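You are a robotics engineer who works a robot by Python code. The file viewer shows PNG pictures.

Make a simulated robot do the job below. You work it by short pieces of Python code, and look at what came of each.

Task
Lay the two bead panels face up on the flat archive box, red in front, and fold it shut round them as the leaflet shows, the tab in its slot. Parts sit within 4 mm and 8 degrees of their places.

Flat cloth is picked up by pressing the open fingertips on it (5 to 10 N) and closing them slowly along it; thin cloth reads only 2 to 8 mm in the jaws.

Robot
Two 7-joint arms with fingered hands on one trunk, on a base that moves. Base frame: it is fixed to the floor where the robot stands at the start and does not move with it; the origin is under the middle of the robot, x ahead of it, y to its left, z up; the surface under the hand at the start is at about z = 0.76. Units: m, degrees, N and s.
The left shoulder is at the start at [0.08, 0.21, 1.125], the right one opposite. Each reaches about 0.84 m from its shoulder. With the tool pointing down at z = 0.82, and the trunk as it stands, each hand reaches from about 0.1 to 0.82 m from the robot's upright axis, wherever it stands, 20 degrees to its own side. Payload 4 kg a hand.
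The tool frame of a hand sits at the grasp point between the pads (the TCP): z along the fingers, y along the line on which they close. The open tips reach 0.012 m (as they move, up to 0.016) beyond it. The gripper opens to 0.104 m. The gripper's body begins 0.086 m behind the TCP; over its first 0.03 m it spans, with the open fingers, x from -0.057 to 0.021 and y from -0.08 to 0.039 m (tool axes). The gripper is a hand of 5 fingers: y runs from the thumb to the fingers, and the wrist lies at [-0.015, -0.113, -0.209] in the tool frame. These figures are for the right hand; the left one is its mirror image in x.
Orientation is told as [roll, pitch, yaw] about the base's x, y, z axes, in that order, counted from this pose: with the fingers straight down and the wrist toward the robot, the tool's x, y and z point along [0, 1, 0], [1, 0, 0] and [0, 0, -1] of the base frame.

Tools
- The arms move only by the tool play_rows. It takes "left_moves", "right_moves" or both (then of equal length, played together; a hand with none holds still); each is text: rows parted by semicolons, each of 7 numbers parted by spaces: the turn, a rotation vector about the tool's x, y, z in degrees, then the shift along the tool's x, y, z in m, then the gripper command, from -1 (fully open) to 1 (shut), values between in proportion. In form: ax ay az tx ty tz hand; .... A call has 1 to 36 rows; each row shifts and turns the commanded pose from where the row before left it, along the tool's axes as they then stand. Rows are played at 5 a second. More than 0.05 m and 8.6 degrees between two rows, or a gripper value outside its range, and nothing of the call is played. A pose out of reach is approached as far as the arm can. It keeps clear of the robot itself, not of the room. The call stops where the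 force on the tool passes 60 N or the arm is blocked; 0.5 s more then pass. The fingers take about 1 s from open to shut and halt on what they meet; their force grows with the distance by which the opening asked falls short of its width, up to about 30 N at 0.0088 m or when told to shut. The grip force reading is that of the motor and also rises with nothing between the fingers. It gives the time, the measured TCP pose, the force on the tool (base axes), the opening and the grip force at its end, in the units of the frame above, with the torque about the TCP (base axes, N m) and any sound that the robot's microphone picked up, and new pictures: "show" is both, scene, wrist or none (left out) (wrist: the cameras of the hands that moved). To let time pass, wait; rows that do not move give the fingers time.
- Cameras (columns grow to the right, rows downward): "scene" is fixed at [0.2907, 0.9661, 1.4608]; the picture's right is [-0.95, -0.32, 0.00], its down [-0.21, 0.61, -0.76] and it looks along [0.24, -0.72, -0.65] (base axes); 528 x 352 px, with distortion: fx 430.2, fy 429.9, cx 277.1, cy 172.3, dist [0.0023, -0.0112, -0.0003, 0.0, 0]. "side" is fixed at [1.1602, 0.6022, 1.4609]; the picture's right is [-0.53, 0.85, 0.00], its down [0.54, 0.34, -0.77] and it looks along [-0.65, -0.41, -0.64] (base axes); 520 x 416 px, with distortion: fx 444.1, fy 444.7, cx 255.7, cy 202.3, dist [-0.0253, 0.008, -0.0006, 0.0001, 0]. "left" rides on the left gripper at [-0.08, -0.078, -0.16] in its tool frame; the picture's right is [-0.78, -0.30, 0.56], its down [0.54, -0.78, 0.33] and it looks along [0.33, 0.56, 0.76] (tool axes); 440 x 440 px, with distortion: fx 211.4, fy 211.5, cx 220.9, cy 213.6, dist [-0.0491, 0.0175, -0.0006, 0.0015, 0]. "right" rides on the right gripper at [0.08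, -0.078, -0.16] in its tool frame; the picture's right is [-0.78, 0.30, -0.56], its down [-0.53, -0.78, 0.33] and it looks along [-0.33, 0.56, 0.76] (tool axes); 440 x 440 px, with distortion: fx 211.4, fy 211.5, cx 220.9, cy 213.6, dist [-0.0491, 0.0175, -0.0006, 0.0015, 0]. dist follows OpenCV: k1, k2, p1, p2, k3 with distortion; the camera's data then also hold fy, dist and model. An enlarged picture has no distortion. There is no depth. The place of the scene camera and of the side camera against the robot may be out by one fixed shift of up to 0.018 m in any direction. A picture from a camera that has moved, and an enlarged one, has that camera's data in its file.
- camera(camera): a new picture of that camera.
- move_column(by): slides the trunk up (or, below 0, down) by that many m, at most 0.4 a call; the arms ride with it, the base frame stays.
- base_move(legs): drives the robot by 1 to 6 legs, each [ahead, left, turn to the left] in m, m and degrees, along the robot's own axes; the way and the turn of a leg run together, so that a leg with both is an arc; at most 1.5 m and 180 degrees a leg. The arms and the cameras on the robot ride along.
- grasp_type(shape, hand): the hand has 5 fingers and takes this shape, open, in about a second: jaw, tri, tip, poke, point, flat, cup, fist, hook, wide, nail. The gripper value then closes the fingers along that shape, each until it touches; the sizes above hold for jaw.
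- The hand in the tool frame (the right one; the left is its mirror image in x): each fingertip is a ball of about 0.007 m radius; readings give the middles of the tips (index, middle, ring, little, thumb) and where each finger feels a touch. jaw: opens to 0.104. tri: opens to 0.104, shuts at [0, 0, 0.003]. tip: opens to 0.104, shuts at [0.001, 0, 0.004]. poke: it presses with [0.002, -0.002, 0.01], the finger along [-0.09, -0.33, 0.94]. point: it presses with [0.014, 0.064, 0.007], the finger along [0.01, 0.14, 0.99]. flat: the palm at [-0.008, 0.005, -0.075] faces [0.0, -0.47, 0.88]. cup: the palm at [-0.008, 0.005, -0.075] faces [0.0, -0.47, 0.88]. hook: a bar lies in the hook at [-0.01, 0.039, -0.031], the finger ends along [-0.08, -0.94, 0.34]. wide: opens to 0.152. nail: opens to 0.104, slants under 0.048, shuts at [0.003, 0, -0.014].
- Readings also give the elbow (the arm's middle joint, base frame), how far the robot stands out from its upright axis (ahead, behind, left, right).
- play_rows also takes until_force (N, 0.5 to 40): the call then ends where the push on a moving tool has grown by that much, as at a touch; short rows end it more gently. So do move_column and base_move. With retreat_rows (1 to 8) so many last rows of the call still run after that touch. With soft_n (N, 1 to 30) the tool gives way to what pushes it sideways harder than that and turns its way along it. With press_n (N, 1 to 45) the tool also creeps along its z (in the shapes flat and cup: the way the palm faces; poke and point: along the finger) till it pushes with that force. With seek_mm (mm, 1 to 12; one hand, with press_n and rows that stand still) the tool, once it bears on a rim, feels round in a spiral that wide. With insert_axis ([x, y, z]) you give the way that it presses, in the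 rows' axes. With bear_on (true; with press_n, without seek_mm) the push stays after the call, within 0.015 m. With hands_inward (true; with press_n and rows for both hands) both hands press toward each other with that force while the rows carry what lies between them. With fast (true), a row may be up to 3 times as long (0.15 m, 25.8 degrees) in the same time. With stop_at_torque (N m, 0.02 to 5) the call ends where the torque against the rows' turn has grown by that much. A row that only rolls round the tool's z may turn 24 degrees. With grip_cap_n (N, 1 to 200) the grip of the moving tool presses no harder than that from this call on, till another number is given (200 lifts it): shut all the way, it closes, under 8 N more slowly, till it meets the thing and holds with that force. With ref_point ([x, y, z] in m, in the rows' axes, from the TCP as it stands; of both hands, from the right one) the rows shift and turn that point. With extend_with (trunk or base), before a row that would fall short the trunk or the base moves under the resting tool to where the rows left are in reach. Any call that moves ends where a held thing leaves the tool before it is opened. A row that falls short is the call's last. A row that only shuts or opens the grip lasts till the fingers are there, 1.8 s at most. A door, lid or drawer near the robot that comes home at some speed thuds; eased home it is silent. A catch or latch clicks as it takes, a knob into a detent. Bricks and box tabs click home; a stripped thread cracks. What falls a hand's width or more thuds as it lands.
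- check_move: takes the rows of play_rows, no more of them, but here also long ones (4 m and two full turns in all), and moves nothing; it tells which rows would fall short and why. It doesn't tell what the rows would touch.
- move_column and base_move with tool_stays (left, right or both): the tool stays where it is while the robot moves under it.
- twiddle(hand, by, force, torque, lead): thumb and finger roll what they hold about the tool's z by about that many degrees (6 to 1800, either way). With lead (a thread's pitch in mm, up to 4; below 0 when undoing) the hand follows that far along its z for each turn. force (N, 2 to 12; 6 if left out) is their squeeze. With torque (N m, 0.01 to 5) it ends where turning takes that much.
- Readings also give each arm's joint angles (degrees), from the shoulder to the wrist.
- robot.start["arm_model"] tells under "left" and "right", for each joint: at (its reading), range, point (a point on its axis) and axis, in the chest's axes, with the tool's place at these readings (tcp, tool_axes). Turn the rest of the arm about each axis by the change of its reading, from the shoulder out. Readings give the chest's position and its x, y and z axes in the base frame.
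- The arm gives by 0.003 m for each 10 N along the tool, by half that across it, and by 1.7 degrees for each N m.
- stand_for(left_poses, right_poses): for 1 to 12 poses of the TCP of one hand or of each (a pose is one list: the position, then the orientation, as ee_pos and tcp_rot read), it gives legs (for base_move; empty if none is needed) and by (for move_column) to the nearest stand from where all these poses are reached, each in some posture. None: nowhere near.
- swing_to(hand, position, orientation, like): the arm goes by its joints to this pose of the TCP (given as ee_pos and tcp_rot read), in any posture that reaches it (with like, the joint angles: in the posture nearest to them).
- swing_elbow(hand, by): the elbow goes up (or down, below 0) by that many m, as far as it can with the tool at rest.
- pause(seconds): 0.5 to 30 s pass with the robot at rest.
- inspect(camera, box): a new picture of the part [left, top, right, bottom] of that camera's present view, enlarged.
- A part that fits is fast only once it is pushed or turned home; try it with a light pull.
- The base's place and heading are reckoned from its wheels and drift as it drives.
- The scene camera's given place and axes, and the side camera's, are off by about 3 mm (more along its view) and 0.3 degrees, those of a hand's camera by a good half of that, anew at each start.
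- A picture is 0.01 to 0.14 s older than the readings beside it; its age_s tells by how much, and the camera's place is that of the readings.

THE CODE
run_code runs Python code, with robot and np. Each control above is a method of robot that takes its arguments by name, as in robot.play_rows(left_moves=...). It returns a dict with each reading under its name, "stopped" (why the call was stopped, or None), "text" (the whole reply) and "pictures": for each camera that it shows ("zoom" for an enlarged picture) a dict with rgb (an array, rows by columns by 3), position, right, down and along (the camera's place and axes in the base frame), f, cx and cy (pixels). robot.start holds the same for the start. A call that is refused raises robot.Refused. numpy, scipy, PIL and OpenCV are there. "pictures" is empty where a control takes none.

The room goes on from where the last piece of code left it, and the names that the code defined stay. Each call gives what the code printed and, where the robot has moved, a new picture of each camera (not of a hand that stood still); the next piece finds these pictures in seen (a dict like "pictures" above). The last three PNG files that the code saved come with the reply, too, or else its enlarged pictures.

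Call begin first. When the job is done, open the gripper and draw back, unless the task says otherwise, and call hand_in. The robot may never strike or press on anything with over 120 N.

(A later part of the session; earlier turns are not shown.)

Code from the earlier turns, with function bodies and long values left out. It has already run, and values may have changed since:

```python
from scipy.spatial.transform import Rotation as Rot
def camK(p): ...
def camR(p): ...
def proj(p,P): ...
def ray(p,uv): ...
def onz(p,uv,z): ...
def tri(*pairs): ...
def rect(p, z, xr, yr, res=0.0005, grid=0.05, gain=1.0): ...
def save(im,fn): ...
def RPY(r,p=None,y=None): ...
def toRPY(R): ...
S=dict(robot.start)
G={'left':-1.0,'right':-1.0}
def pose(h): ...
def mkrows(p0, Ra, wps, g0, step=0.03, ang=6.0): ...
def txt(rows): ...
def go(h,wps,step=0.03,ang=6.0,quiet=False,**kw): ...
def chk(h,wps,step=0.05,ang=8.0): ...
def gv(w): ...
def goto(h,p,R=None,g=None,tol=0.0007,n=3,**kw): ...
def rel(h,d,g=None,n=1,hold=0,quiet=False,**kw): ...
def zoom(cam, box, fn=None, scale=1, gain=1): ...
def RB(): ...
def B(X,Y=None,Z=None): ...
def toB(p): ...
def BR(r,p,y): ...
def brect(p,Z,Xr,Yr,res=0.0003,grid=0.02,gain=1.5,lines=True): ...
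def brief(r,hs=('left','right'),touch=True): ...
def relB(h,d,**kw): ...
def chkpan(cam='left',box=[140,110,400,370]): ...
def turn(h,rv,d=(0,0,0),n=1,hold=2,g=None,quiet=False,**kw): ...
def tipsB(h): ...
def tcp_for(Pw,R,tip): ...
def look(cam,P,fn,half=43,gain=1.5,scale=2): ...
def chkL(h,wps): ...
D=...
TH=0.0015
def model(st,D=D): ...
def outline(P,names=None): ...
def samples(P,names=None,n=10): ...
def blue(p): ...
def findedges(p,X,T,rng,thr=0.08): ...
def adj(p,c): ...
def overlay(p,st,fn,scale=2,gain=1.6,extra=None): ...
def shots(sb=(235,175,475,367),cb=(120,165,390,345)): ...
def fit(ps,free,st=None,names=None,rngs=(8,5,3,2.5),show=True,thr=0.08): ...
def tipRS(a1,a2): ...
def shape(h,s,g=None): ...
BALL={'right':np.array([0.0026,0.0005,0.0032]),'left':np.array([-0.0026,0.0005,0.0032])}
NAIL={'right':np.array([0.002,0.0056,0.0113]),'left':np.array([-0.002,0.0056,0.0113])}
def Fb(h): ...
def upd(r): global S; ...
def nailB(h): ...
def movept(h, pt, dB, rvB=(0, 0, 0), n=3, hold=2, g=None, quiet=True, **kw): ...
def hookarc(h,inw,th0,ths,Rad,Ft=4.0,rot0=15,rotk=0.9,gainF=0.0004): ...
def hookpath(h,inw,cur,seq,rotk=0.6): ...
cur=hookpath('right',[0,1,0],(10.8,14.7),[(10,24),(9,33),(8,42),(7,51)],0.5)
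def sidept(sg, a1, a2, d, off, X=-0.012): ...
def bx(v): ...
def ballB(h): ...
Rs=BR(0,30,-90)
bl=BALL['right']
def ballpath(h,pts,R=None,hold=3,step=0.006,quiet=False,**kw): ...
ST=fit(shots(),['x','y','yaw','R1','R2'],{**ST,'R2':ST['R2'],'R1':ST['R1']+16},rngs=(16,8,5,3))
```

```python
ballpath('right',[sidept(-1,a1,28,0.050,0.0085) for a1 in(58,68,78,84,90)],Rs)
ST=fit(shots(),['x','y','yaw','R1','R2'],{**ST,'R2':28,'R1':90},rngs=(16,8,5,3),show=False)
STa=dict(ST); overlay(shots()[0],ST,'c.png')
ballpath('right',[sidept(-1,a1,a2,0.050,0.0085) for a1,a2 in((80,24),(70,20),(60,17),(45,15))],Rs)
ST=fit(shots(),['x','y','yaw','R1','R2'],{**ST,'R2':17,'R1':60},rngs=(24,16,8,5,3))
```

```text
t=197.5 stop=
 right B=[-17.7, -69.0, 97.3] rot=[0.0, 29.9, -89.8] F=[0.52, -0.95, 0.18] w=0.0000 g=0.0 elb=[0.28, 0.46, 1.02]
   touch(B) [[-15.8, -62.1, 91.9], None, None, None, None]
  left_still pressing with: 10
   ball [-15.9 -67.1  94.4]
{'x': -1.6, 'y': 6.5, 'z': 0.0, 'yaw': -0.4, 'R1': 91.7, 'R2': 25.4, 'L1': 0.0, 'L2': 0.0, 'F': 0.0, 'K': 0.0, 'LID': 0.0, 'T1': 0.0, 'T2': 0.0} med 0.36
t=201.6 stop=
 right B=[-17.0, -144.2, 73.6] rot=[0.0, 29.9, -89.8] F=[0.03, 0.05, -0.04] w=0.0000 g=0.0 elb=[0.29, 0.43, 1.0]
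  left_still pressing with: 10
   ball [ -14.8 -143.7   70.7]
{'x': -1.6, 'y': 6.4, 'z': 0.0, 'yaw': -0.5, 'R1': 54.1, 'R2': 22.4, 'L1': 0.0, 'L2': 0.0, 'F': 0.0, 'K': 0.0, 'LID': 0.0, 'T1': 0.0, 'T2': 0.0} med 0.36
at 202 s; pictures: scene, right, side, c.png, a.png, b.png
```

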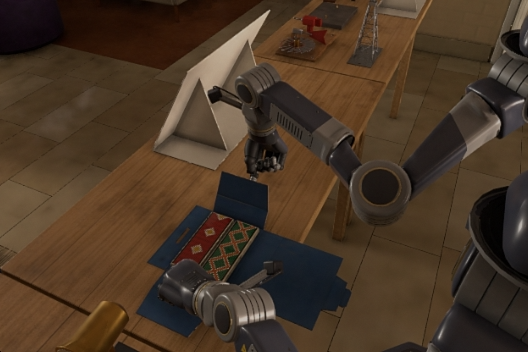

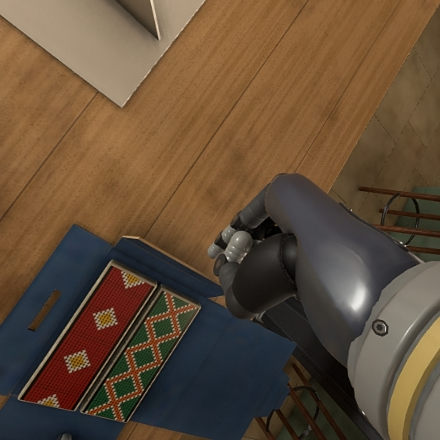

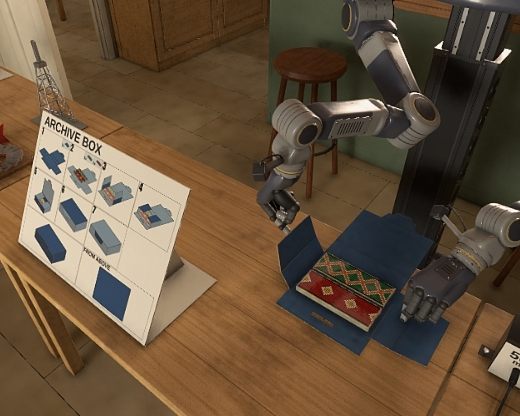

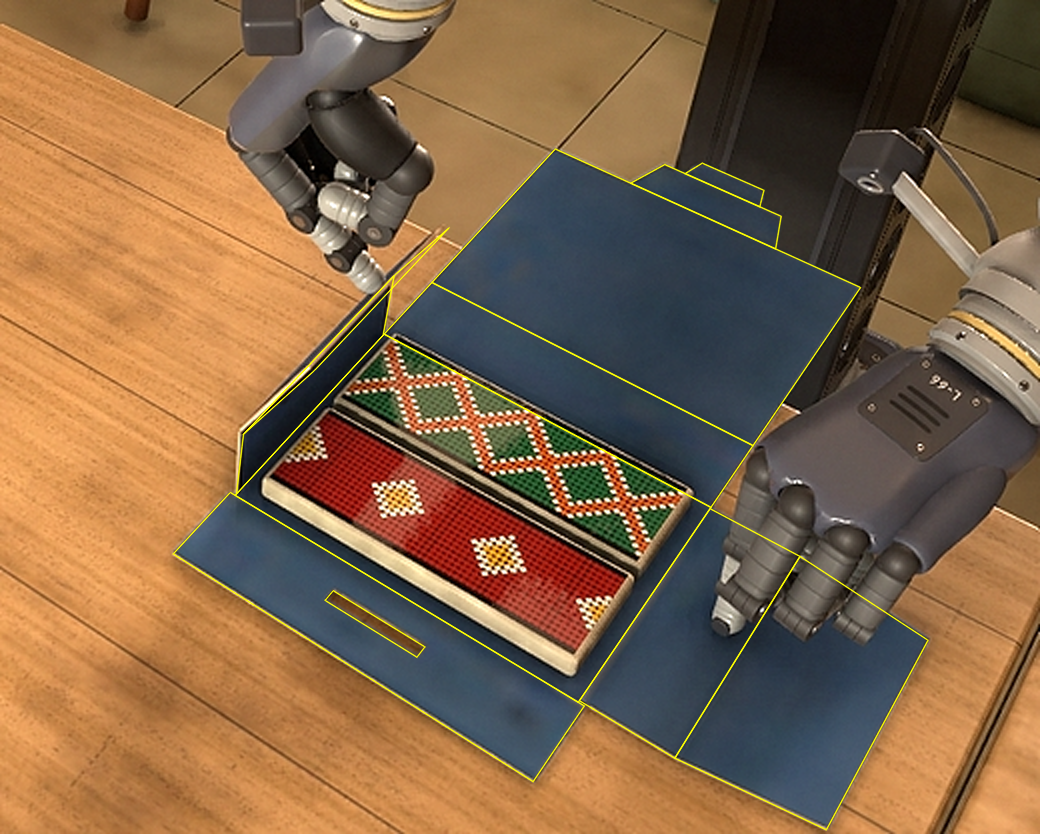

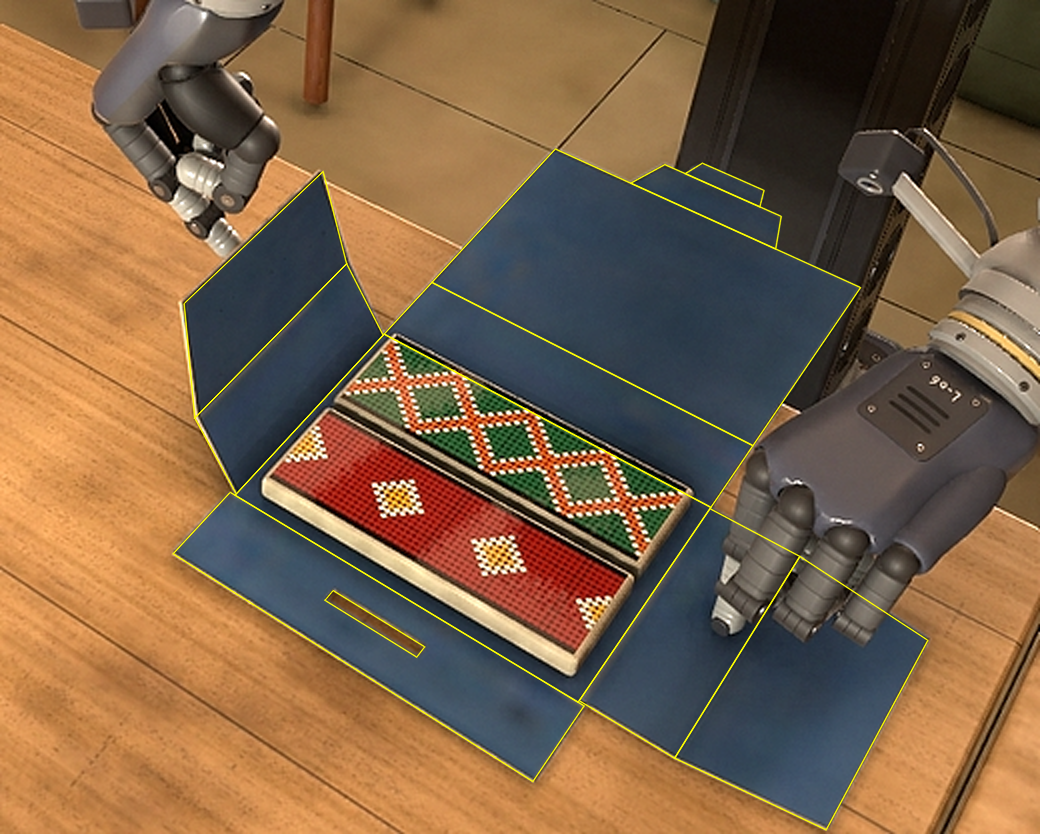

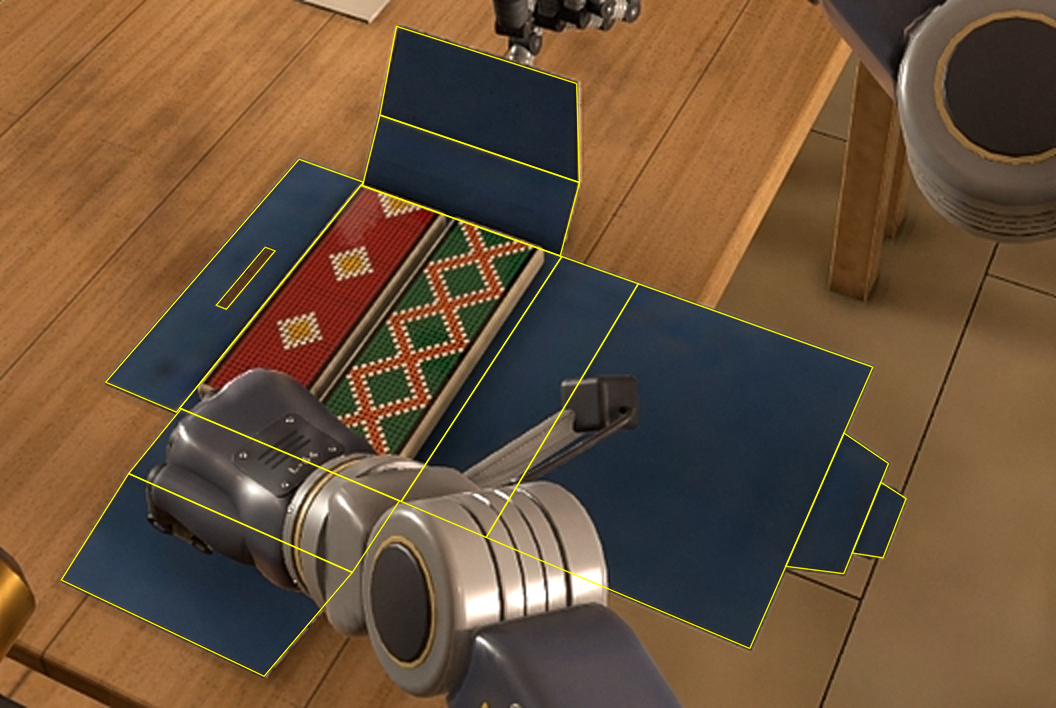

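```python
ballpath('right',[sidept(-1,a1,27,0.050,0.0085) for a1 in(52,62,72,82,90)],Rs)
r=upd(robot.pause(seconds=2)); print(Fb('right'))
r=upd(robot.pause(seconds=18)); print(Fb('right'))
r=upd(robot.pause(seconds=2)); print(Fb('right'))
ST=fit(shots(),['x','y','yaw','R1','R2'],{**ST,'R2':26,'R1':90},rngs=(16,8,5,3),show=False)
for a1,a2 in((82,25),(74,24),(66,23),(58,22),(45,20)):
    ballpath('right',[sidept(-1,a1,a2,0.050,0.0085)],Rs,hold=5,quiet=True); print(a1,Fb('right').round(2))
ST=fit(shots(),['x','y','yaw','R1','R2'],{**ST,'R2':22,'R1':58},rngs=(24,16,8,5,3),show=False)
```

```text
t=205.9 stop=
 right B=[-17.0, -67.5, 96.1] rot=[0.0, 29.9, -89.8] F=[0.28, -0.82, 0.07] w=0.0000 g=0.0 elb=[0.28, 0.46, 1.02]
   touch(B) [[-14.1, -59.9, 91.0], None, None, None, None]
  left_still pressing with: 10
   ball [-14.9 -65.1  94.1]
[-0.09156193 -0.47203433  0.08      ]
[-0.07996252 -0.3903921   0.1       ]
[-0.09301847 -0.36159033  0.13      ]
{'x': -1.6, 'y': 6.3, 'z': 0.0, 'yaw': -0.5, 'R1': 96.0, 'R2': 18.9, 'L1': 0.0, 'L2': 0.0, 'F': 0.0, 'K': 0.0, 'LID': 0.0, 'T1': 0.0, 'T2': 0.0} med 0.37
82 [-0.13 -0.44  0.02]
74 [ 0.09 -0.27  0.24]
66 [ 0.12  0.28 -0.25]
58 [0.03 0.07 0.04]
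45 [-0.14 -0.03 -0.12]
{'x': -1.6, 'y': 6.3, 'z': 0.0, 'yaw': -0.5, 'R1': 69.9, 'R2': 20.9, 'L1': 0.0, 'L2': 0.0, 'F': 0.0, 'K': 0.0, 'LID': 0.0, 'T1': 0.0, 'T2': 0.0} med 0.36
at 237 s; pictures: scene, side, 266_zoom.png, 272_zoom.png, 273_zoom.png
```

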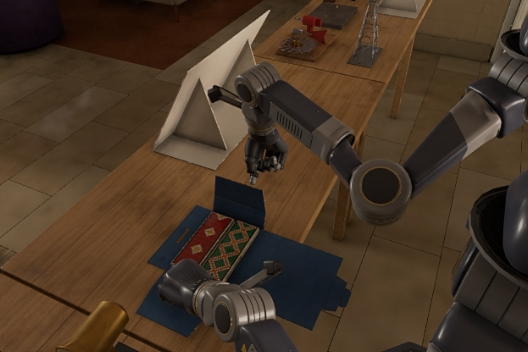

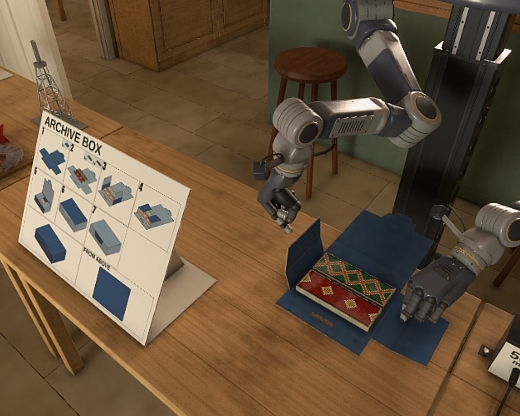

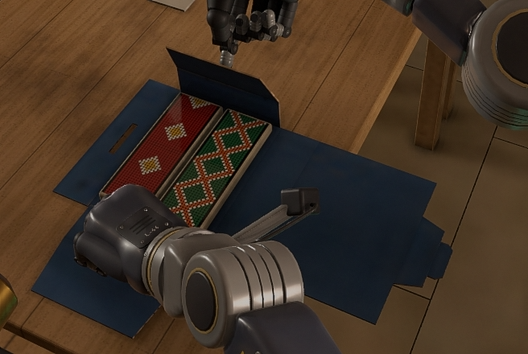

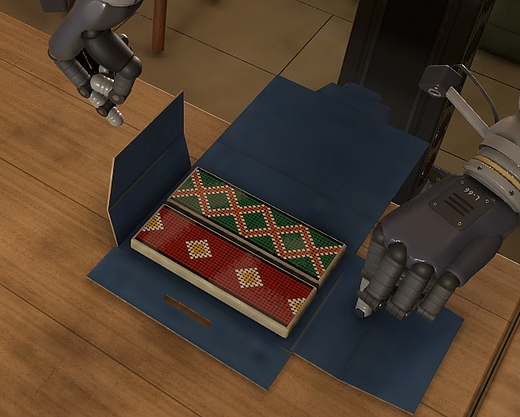

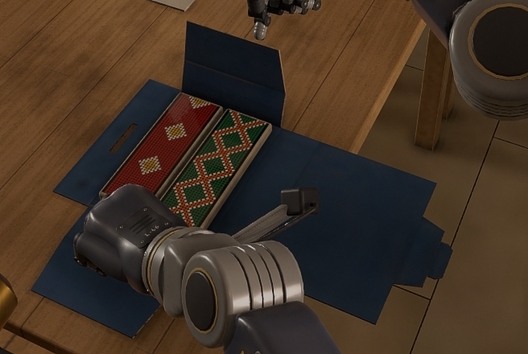

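```python
ballpath('right',[sidept(-1,a1,22,0.050,0.0085) for a1 in(60,70,80,90,100,108)],Rs)
upd(robot.pause(seconds=3))
ST=fit(shots(),['x','y','yaw','R1','R2'],{**ST,'R2':21,'R1':109},rngs=(16,8,5,3))
```

```text
t=242.5 stop=
 right B=[-14.9, -43.6, 90.4] rot=[0.1, 30.1, -90.0] F=[-0.03, -0.25, -0.11] w=0.0000 g=0.0 elb=[0.27, 0.46, 1.02]
   touch(B) [[-12.8, -36.3, 84.0], None, None, None, None]
  left_still pressing with: 10
   ball [-13.5 -41.8  87.7]
{'x': -1.5, 'y': 6.3, 'z': 0.0, 'yaw': -0.5, 'R1': 112.1, 'R2': 15.8, 'L1': 0.0, 'L2': 0.0, 'F': 0.0, 'K': 0.0, 'LID': 0.0, 'T1': 0.0, 'T2': 0.0} med 0.38
at 245 s; pictures: scene, right, side, a.png, b.png
```

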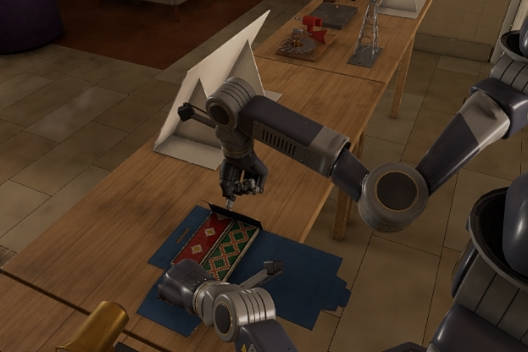

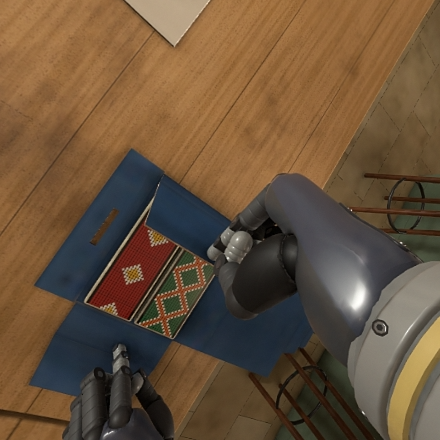

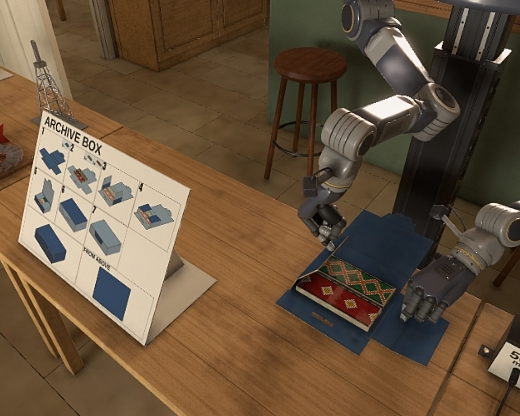

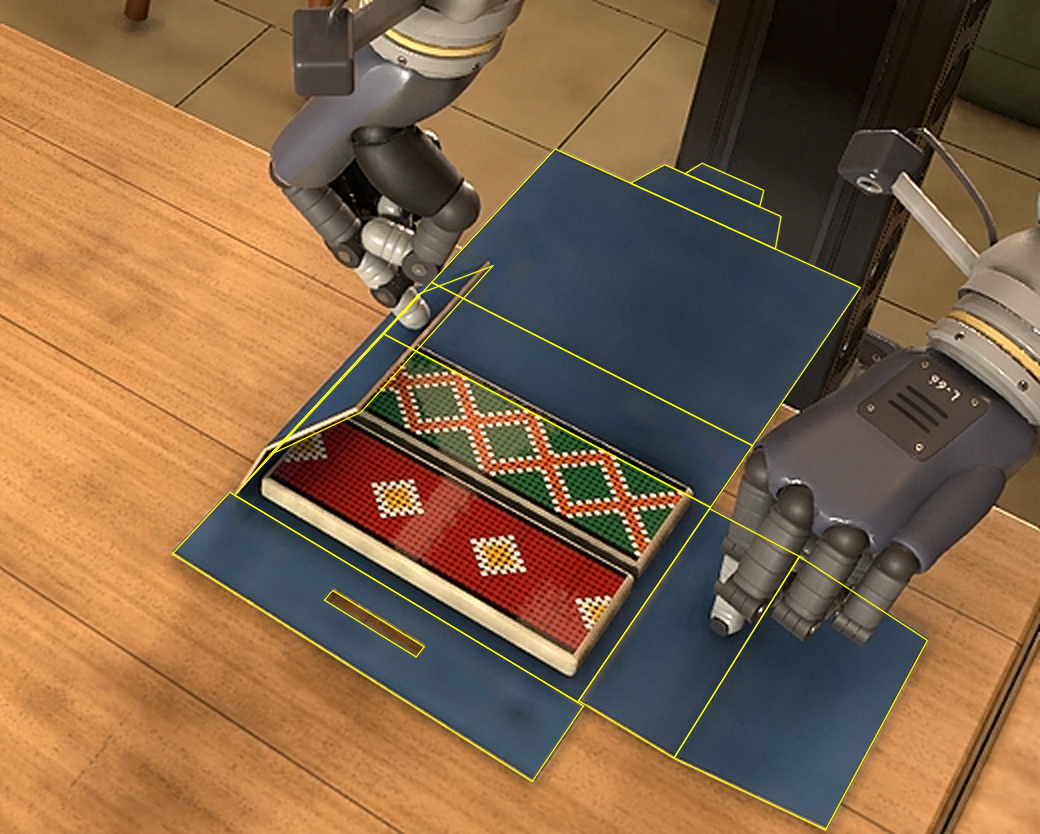

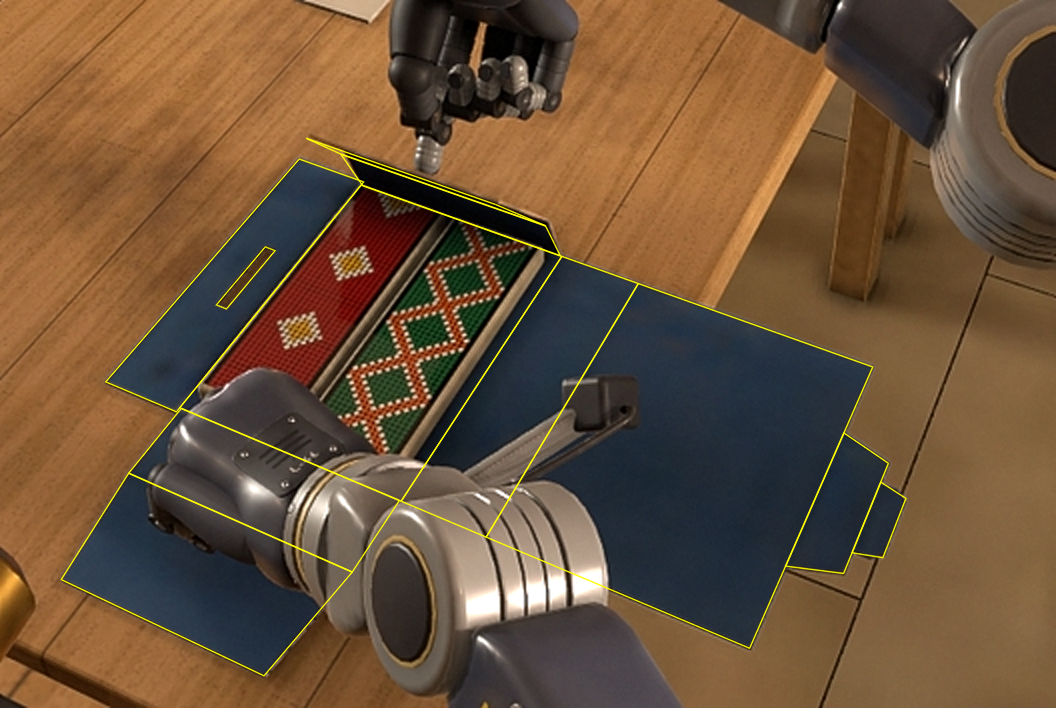

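```python
upd(robot.pause(seconds=10)); print(Fb('right'))
ballpath('right',[sidept(-1,a1,20,0.050,0.0085) for a1 in(100,90,80,70,60)],Rs)
ST=fit(shots(),['x','y','yaw','R1','R2'],{**ST,'R2':20,'R1':85},rngs=(16,8,5,3),show=False)
upd(robot.pause(seconds=15))
ST=fit(shots(),['x','y','yaw','R1','R2'],ST,rngs=(8,5,3))
```

```text
[ 0.15106837 -0.1953928   0.37      ]
t=259.1 stop=
 right B=[-18.1, -121.2, 88.3] rot=[0.1, 30.1, -90.0] F=[0.28, -0.32, -0.18] w=0.0000 g=0.0 elb=[0.29, 0.44, 1.01]
  left_still pressing with: 10
   ball [ -15.7 -119.8   86. ]
{'x': -1.6, 'y': 6.2, 'z': 0.0, 'yaw': -0.5, 'R1': 82.0, 'R2': 22.5, 'L1': 0.0, 'L2': 0.0, 'F': 0.0, 'K': 0.0, 'LID': 0.0, 'T1': 0.0, 'T2': 0.0} med 0.37
{'x': -1.6, 'y': 6.2, 'z': 0.0, 'yaw': -0.5, 'R1': 81.9, 'R2': 22.5, 'L1': 0.0, 'L2': 0.0, 'F': 0.0, 'K': 0.0, 'LID': 0.0, 'T1': 0.0, 'T2': 0.0} med 0.37
at 274 s; pictures: scene, right, side, a.png, b.png
```

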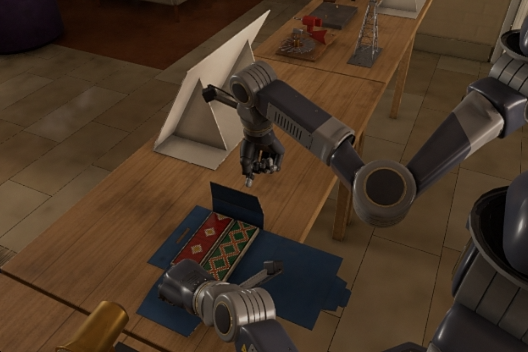

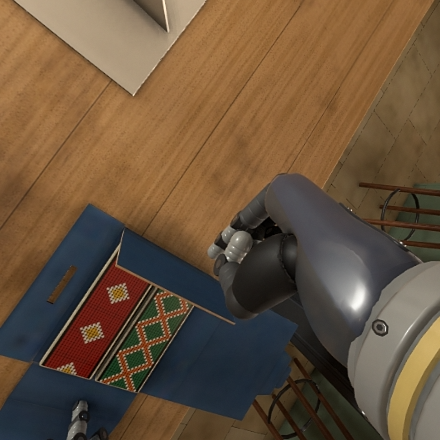

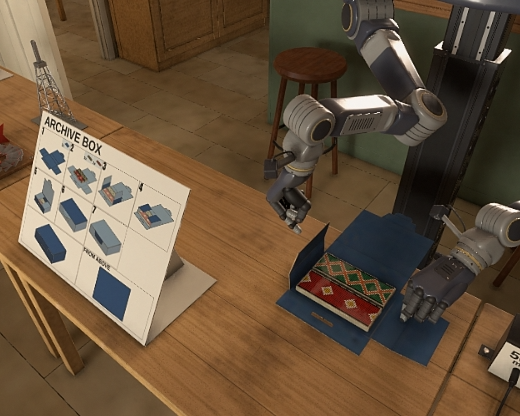

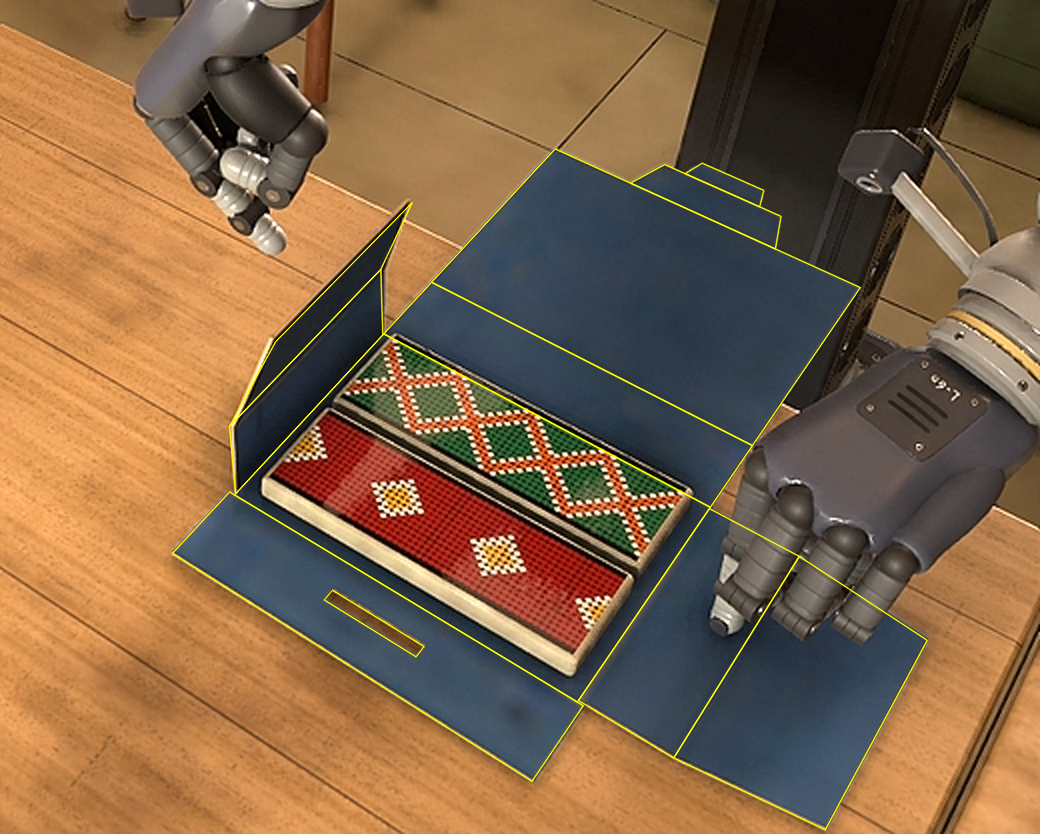

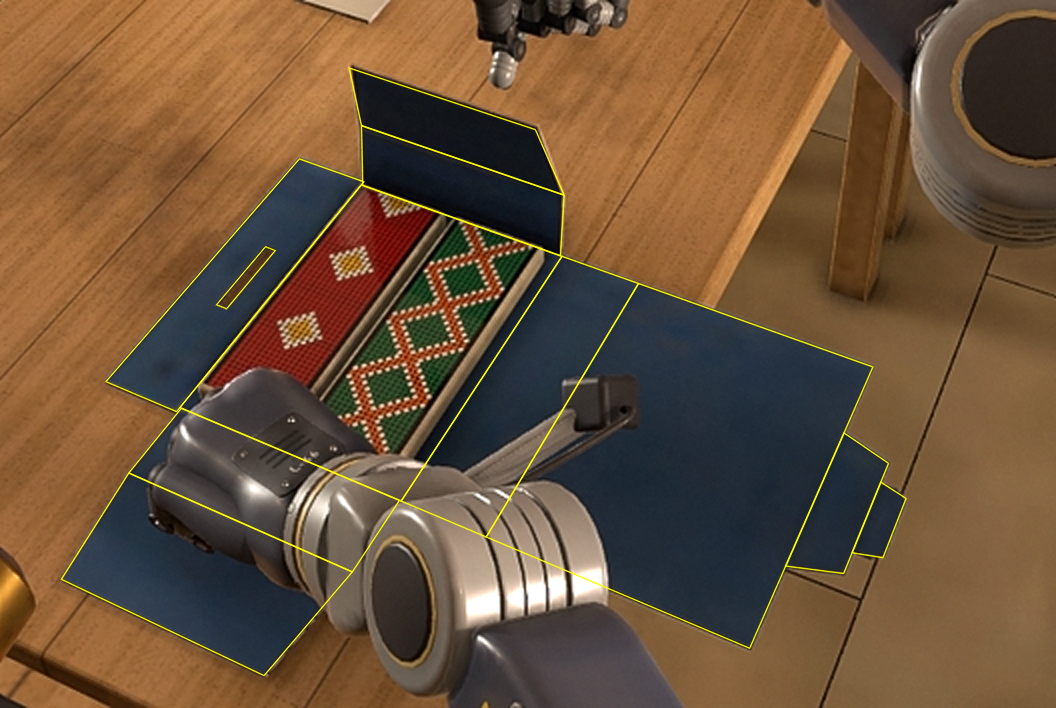

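```python
relB('right',[0,-0.03,0.05],n=3,quiet=True)
go('right',[(B(-0.10,-0.20,0.16),BR(0,0,0),None)],quiet=True)
relB('left',[0,0,0],hold=4,press_n=6)
for i in range(2):
    relB('left',[0,-0.012,0],n=8,hold=2,press_n=6)
    ST=fit(shots(),['x','y','yaw'],{**ST,'y':ST['y']-0.012},rngs=(16,8,5,3),show=(i==1))
```

```text
t=280.0 stop=
 left B=[-15.5, 128.7, 10.2] rot=[0.1, -20.3, -19.9] F=[0.1, 0.06, 7.25] w=0.0000 g=0.1 elb=[0.22, 0.87, 0.92]
   touch(B) [[-9.7, 123.8, 2.8], None, None, None, None]
t=282.5 stop=
 left B=[-15.1, 118.0, 10.5] rot=[0.2, -20.3, -19.8] F=[-0.48, 2.89, 6.14] w=0.0000 g=0.1 elb=[0.22, 0.86, 0.92]
   touch(B) [[-8.1, 111.8, 3.4], None, None, None, None]
{'x': -1.7, 'y': 5.9, 'z': 0.0, 'yaw': -0.5, 'R1': 81.9, 'R2': 22.5, 'L1': 0.0, 'L2': 0.0, 'F': 0.0, 'K': 0.0, 'LID': 0.0, 'T1': 0.0, 'T2': 0.0} med 0.36
t=284.9 stop=
 left B=[-15.4, 106.8, 9.9] rot=[0.2, -20.3, -19.9] F=[-0.96, 2.63, 6.33] w=0.0000 g=0.1 elb=[0.23, 0.85, 0.91]
   touch(B) [[-8.1, 101.3, 1.6], None, None, None, None]
{'x': -1.7, 'y': 5.6, 'z': 0.0, 'yaw': -0.5, 'R1': 81.9, 'R2': 22.5, 'L1': 0.0, 'L2': 0.0, 'F': 0.0, 'K': 0.0, 'LID': 0.0, 'T1': 0.0, 'T2': 0.0} med 0.37
at 285 s; pictures: scene, right, left, side, a.png, b.png
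```

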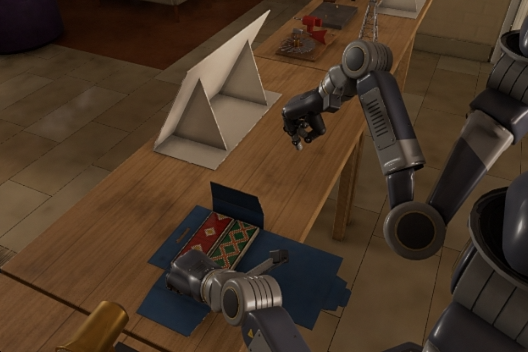

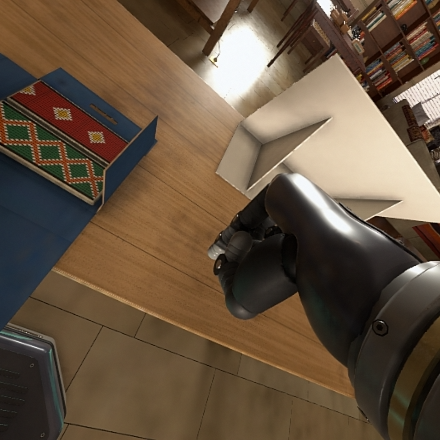

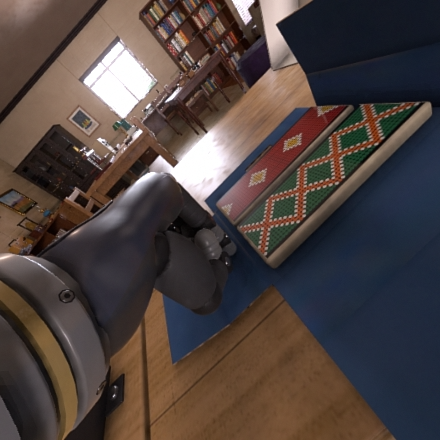

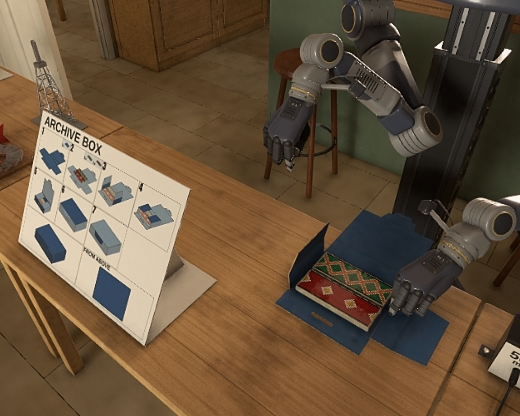

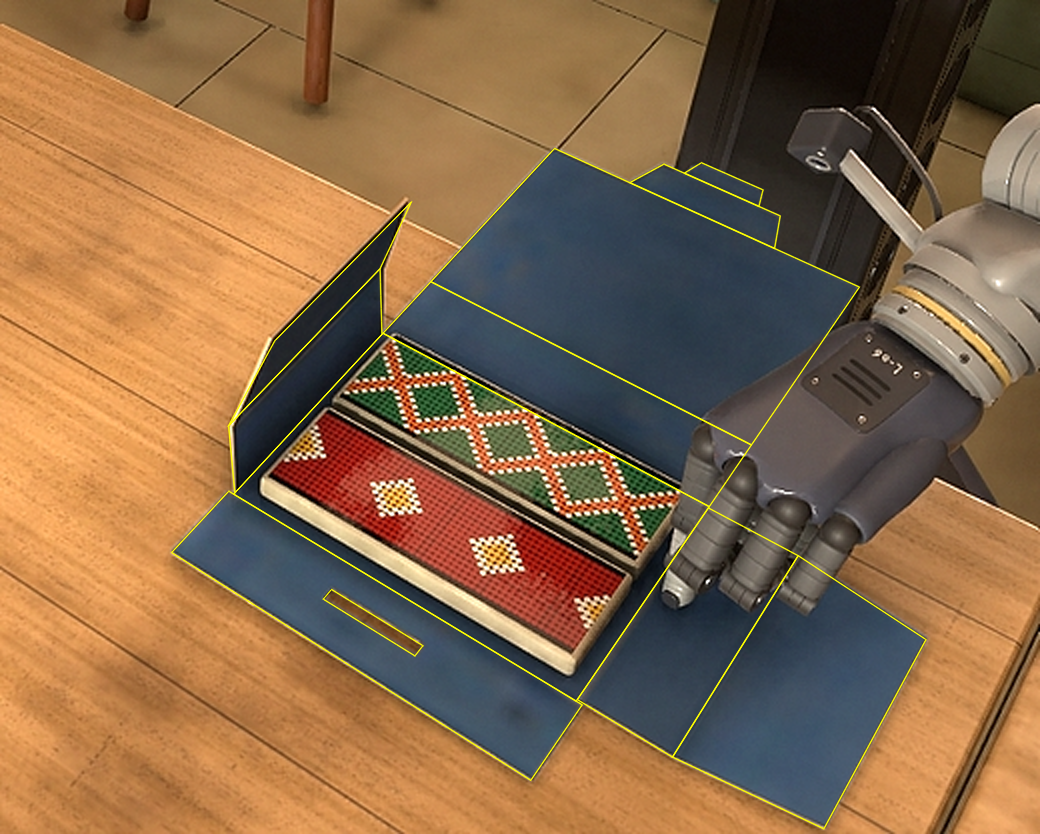

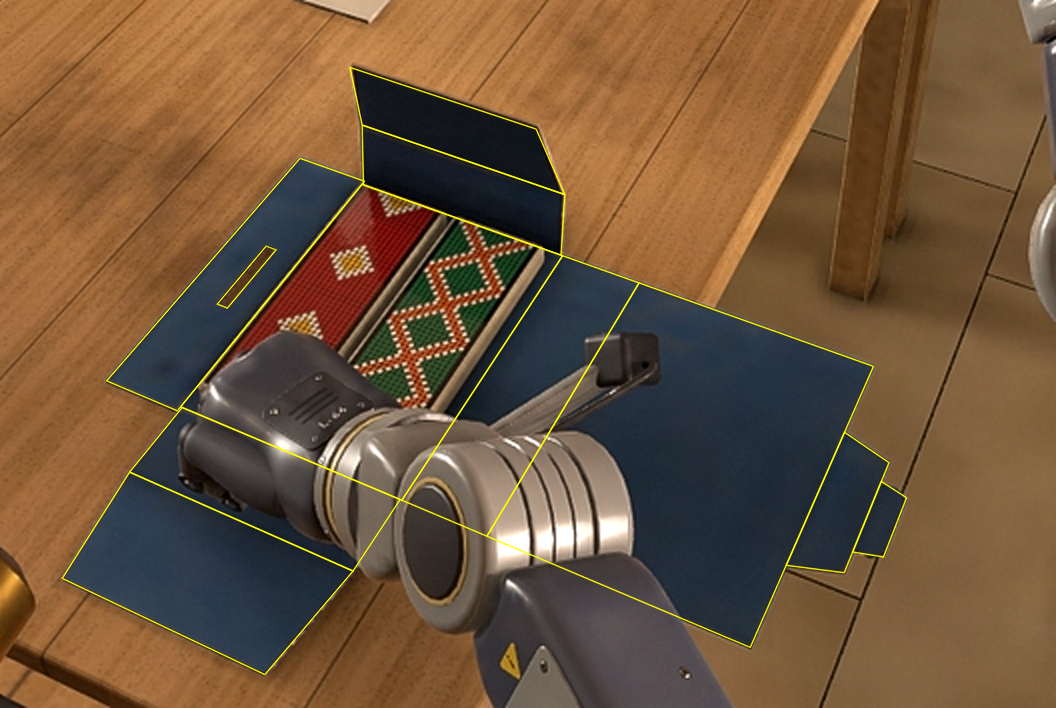

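```python
relB('left',[0,0.01,0.04],n=3,quiet=True)
print(S['left_fingertips'],S['right_fingertips'])
for g in(-1,0,1):
    rel('left',[0,0,0],g=g,hold=3,quiet=True); print(g,S['left_fingertips'])
look('side',pose('left')[0]+[0,0,0.02],'a.png',half=40)
```

```text
[[-0.0028, 0.0014, 0.0032], [0.0084, -0.003, -0.0476], [0.0248, -0.0071, -0.0552], [0.0382, -0.009, -0.0616], [-0.0054, -0.0036, -0.0408]] [[0.0024, -0.0001, 0.0027], [-0.009, -0.0039, -0.0469], [-0.0252, -0.0073, -0.0557], [-0.038, -0.0085, -0.0611], [0.006, -0.0022, -0.0412]]
-1 [[-0.0027, -0.0002, 0.0036], [0.0084, -0.003, -0.0476], [0.0248, -0.0071, -0.0552], [0.0382, -0.009, -0.0616], [-0.0054, -0.0036, -0.0408]]
0 [[-0.0027, -0.0002, 0.0036], [0.0084, -0.003, -0.0476], [0.0248, -0.0071, -0.0552], [0.0382, -0.009, -0.0616], [-0.0054, -0.0036, -0.0408]]
1 [[-0.0027, -0.0002, 0.0036], [0.0084, -0.003, -0.0476], [0.0248, -0.0071, -0.0552], [0.0382, -0.009, -0.0616], [-0.0054, -0.0036, -0.0408]]
at 298 s; pictures: scene, left, side, a.png
```

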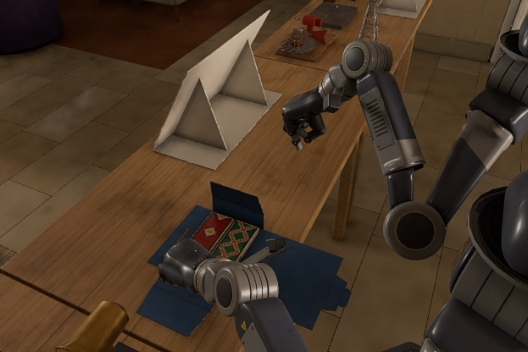

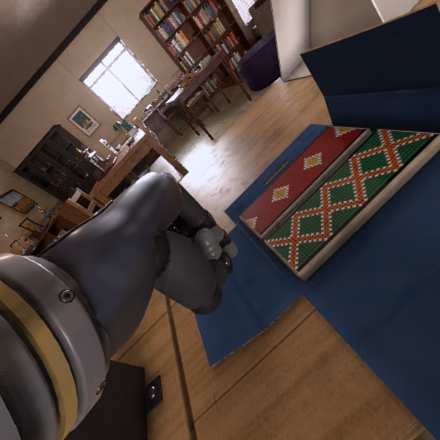

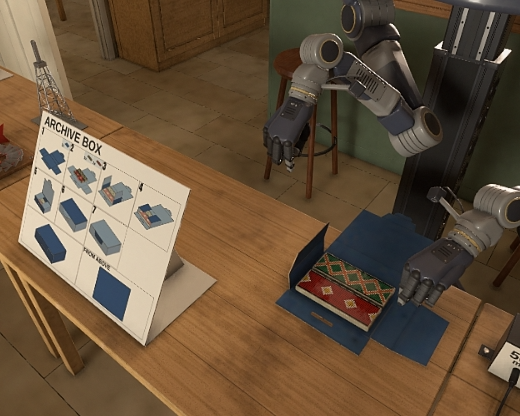

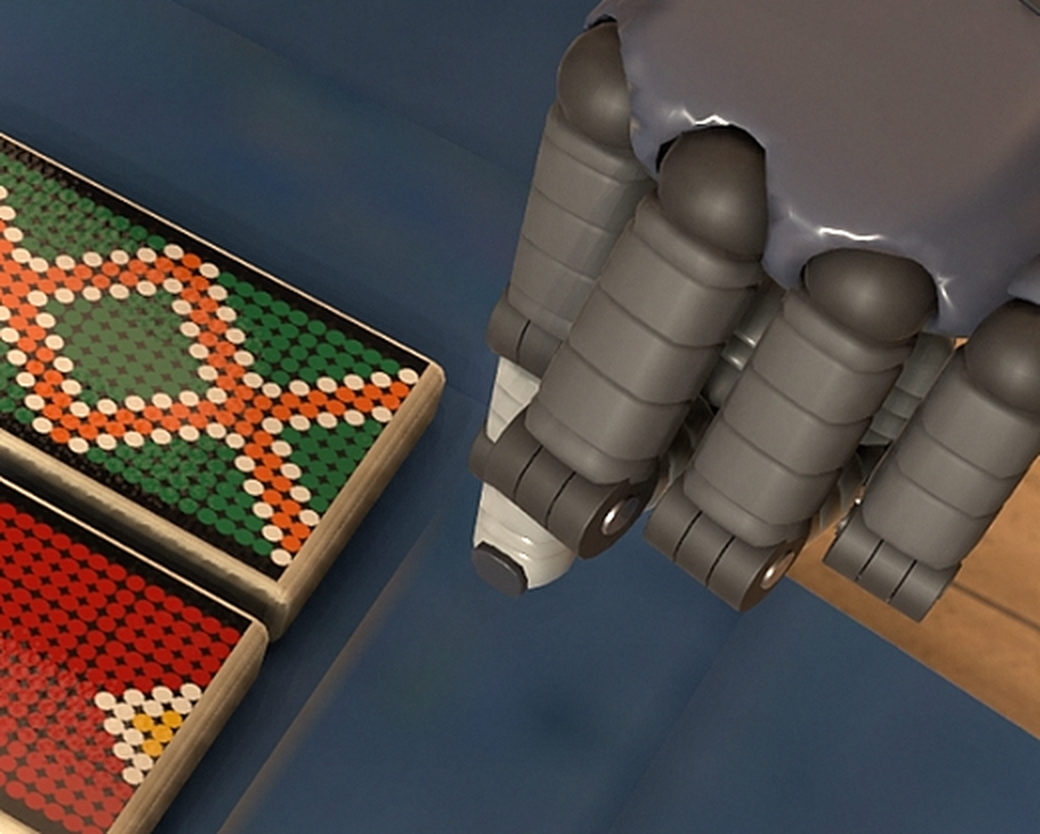

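```python
NAIL['left']=np.array([-0.002,0.0032,0.011]); BALL['left']=np.array([-0.0026,0.0002,0.0032])
Rl=BR(0,10,90)
w=[(tcp_for(B(-0.015,0.14,0.09),BR(0,0,10),NAIL['left']),BR(0,0,10),None),(tcp_for(B(-0.015,0.16,0.07),Rl,NAIL['left']),Rl,None)]
chk('left',w); go('left',w)
go('left',[(tcp_for(B(-0.012,0.204,0.02),Rl,NAIL['left']),Rl,None)],step=0.01); print(nailB('left'),S['left_joint angles'])
look('side',B(-0.015,0.23,0.05),'a.png',half=70)
```

```text
every row is in reach
left fingertips at the last pose, as now bent (base frame): [[0.596, 0.595, 0.839], [0.585, 0.602, 0.888], [0.568, 0.602, 0.897], [0.555, 0.602, 0.904], [0.599, 0.6, 0.882]]
t=302.8 stop=
 left B=[-17.1, 157.3, 80.6] rot=[-0.1, 10.0, 90.0] F=[-0.16, -0.42, -0.7] w=0.0000 g=0.1 elb=[0.41, 0.78, 1.03]
t=304.7 stop=
 left B=[-16.3, 202.2, 31.2] rot=[-0.0, 10.0, 89.8] F=[-0.03, 0.3, 0.5] w=0.0000 g=0.0 elb=[0.39, 0.81, 1.03]
[-14.34228062 203.42718361  19.81144055] [33.7, 71.6, -89.4, 75.6, 51.9, -104.2, 131.1]
at 305 s; pictures: scene, left, side, a.png
```

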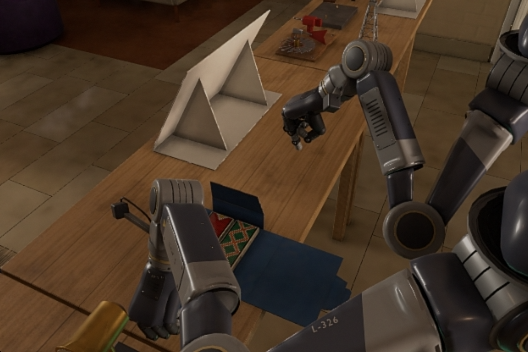

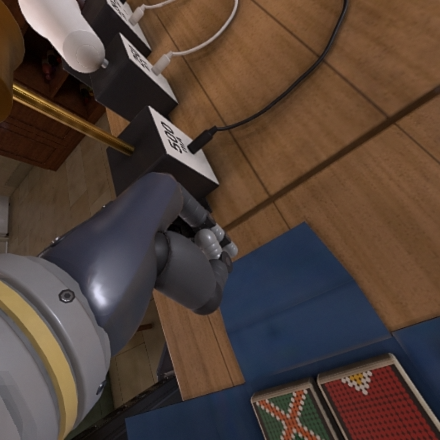

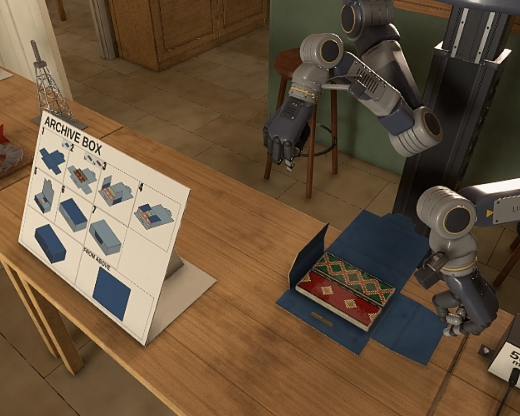

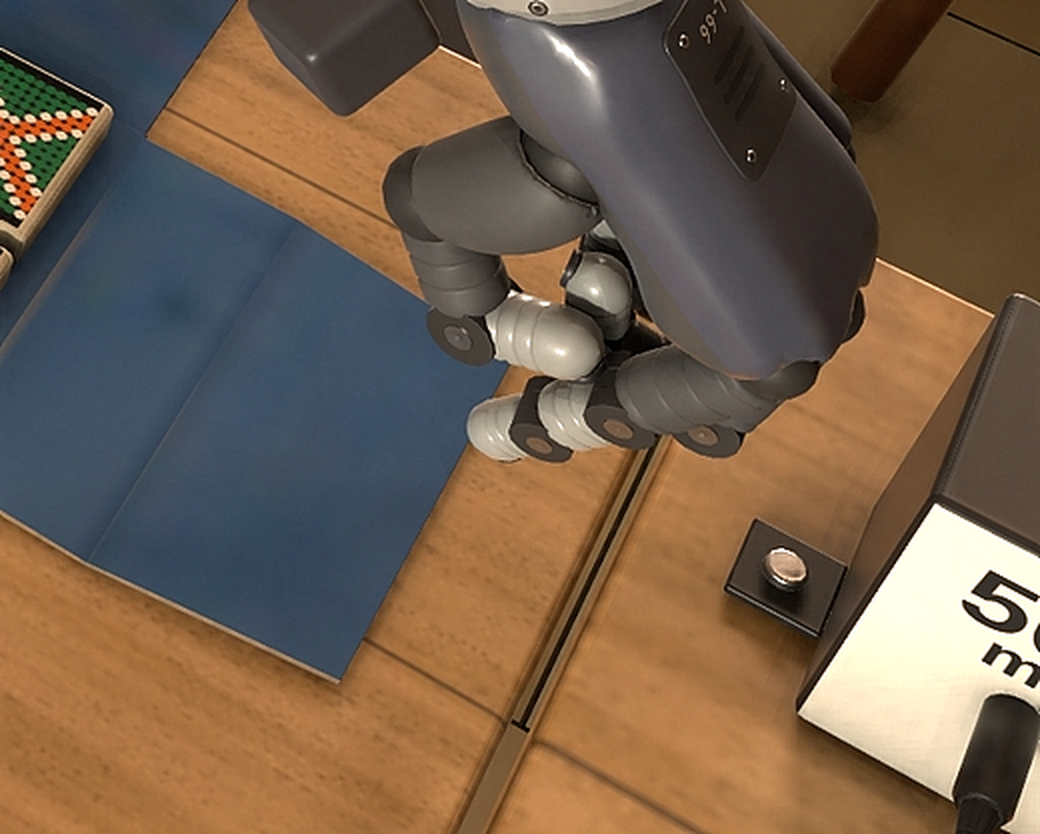

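```python
relB('left',[0,0.001,-0.012],n=3,quiet=True)
relB('left',[0,0,-0.012],n=12,until_force=1.5)
relB('left',[0,-0.018,0],n=12,hold=3,press_n=1.5); print(nailB('left'))
ST=fit(shots(),['x','y','yaw'],{**ST,'y':nailB('left')[1]/1000-0.1922},rngs=(16,8,5,3))
```

```text
t=308.4 stop=stopped in row 11 (left hand): the force on the tool changed by as much as was asked; the commanded pose now l
 left B=[-12.9, 203.9, 11.5] rot=[0.0, 9.9, 89.8] F=[-0.08, 0.8, 1.5] w=0.0000 g=0.0 elb=[0.39, 0.8, 1.02]
   touch(B) [[-7.8, 204.8, -0.2], None, None, None, None]
  stopped in row 11 (left hand): the force on the tool changed by as much as was asked; the commanded pose now lies on the row's line, as far along as the tool got
t=311.9 stop=
 left B=[-14.0, 185.2, 11.3] rot=[0.0, 9.9, 89.8] F=[-0.03, 0.24, 0.53] w=0.0000 g=0.0 elb=[0.4, 0.79, 1.02]
   touch(B) [[-10.2, 185.8, 1.7], None, None, None, None]
[-1.19728310e+01  1.86501377e+02 -8.63757086e-02]
{'x': -1.0, 'y': -5.9, 'z': 0.0, 'yaw': -0.6, 'R1': 81.9, 'R2': 22.5, 'L1': 0.0, 'L2': 0.0, 'F': 0.0, 'K': 0.0, 'LID': 0.0, 'T1': 0.0, 'T2': 0.0} med 0.41
at 312 s; pictures: scene, left, side, a.png, b.png
```

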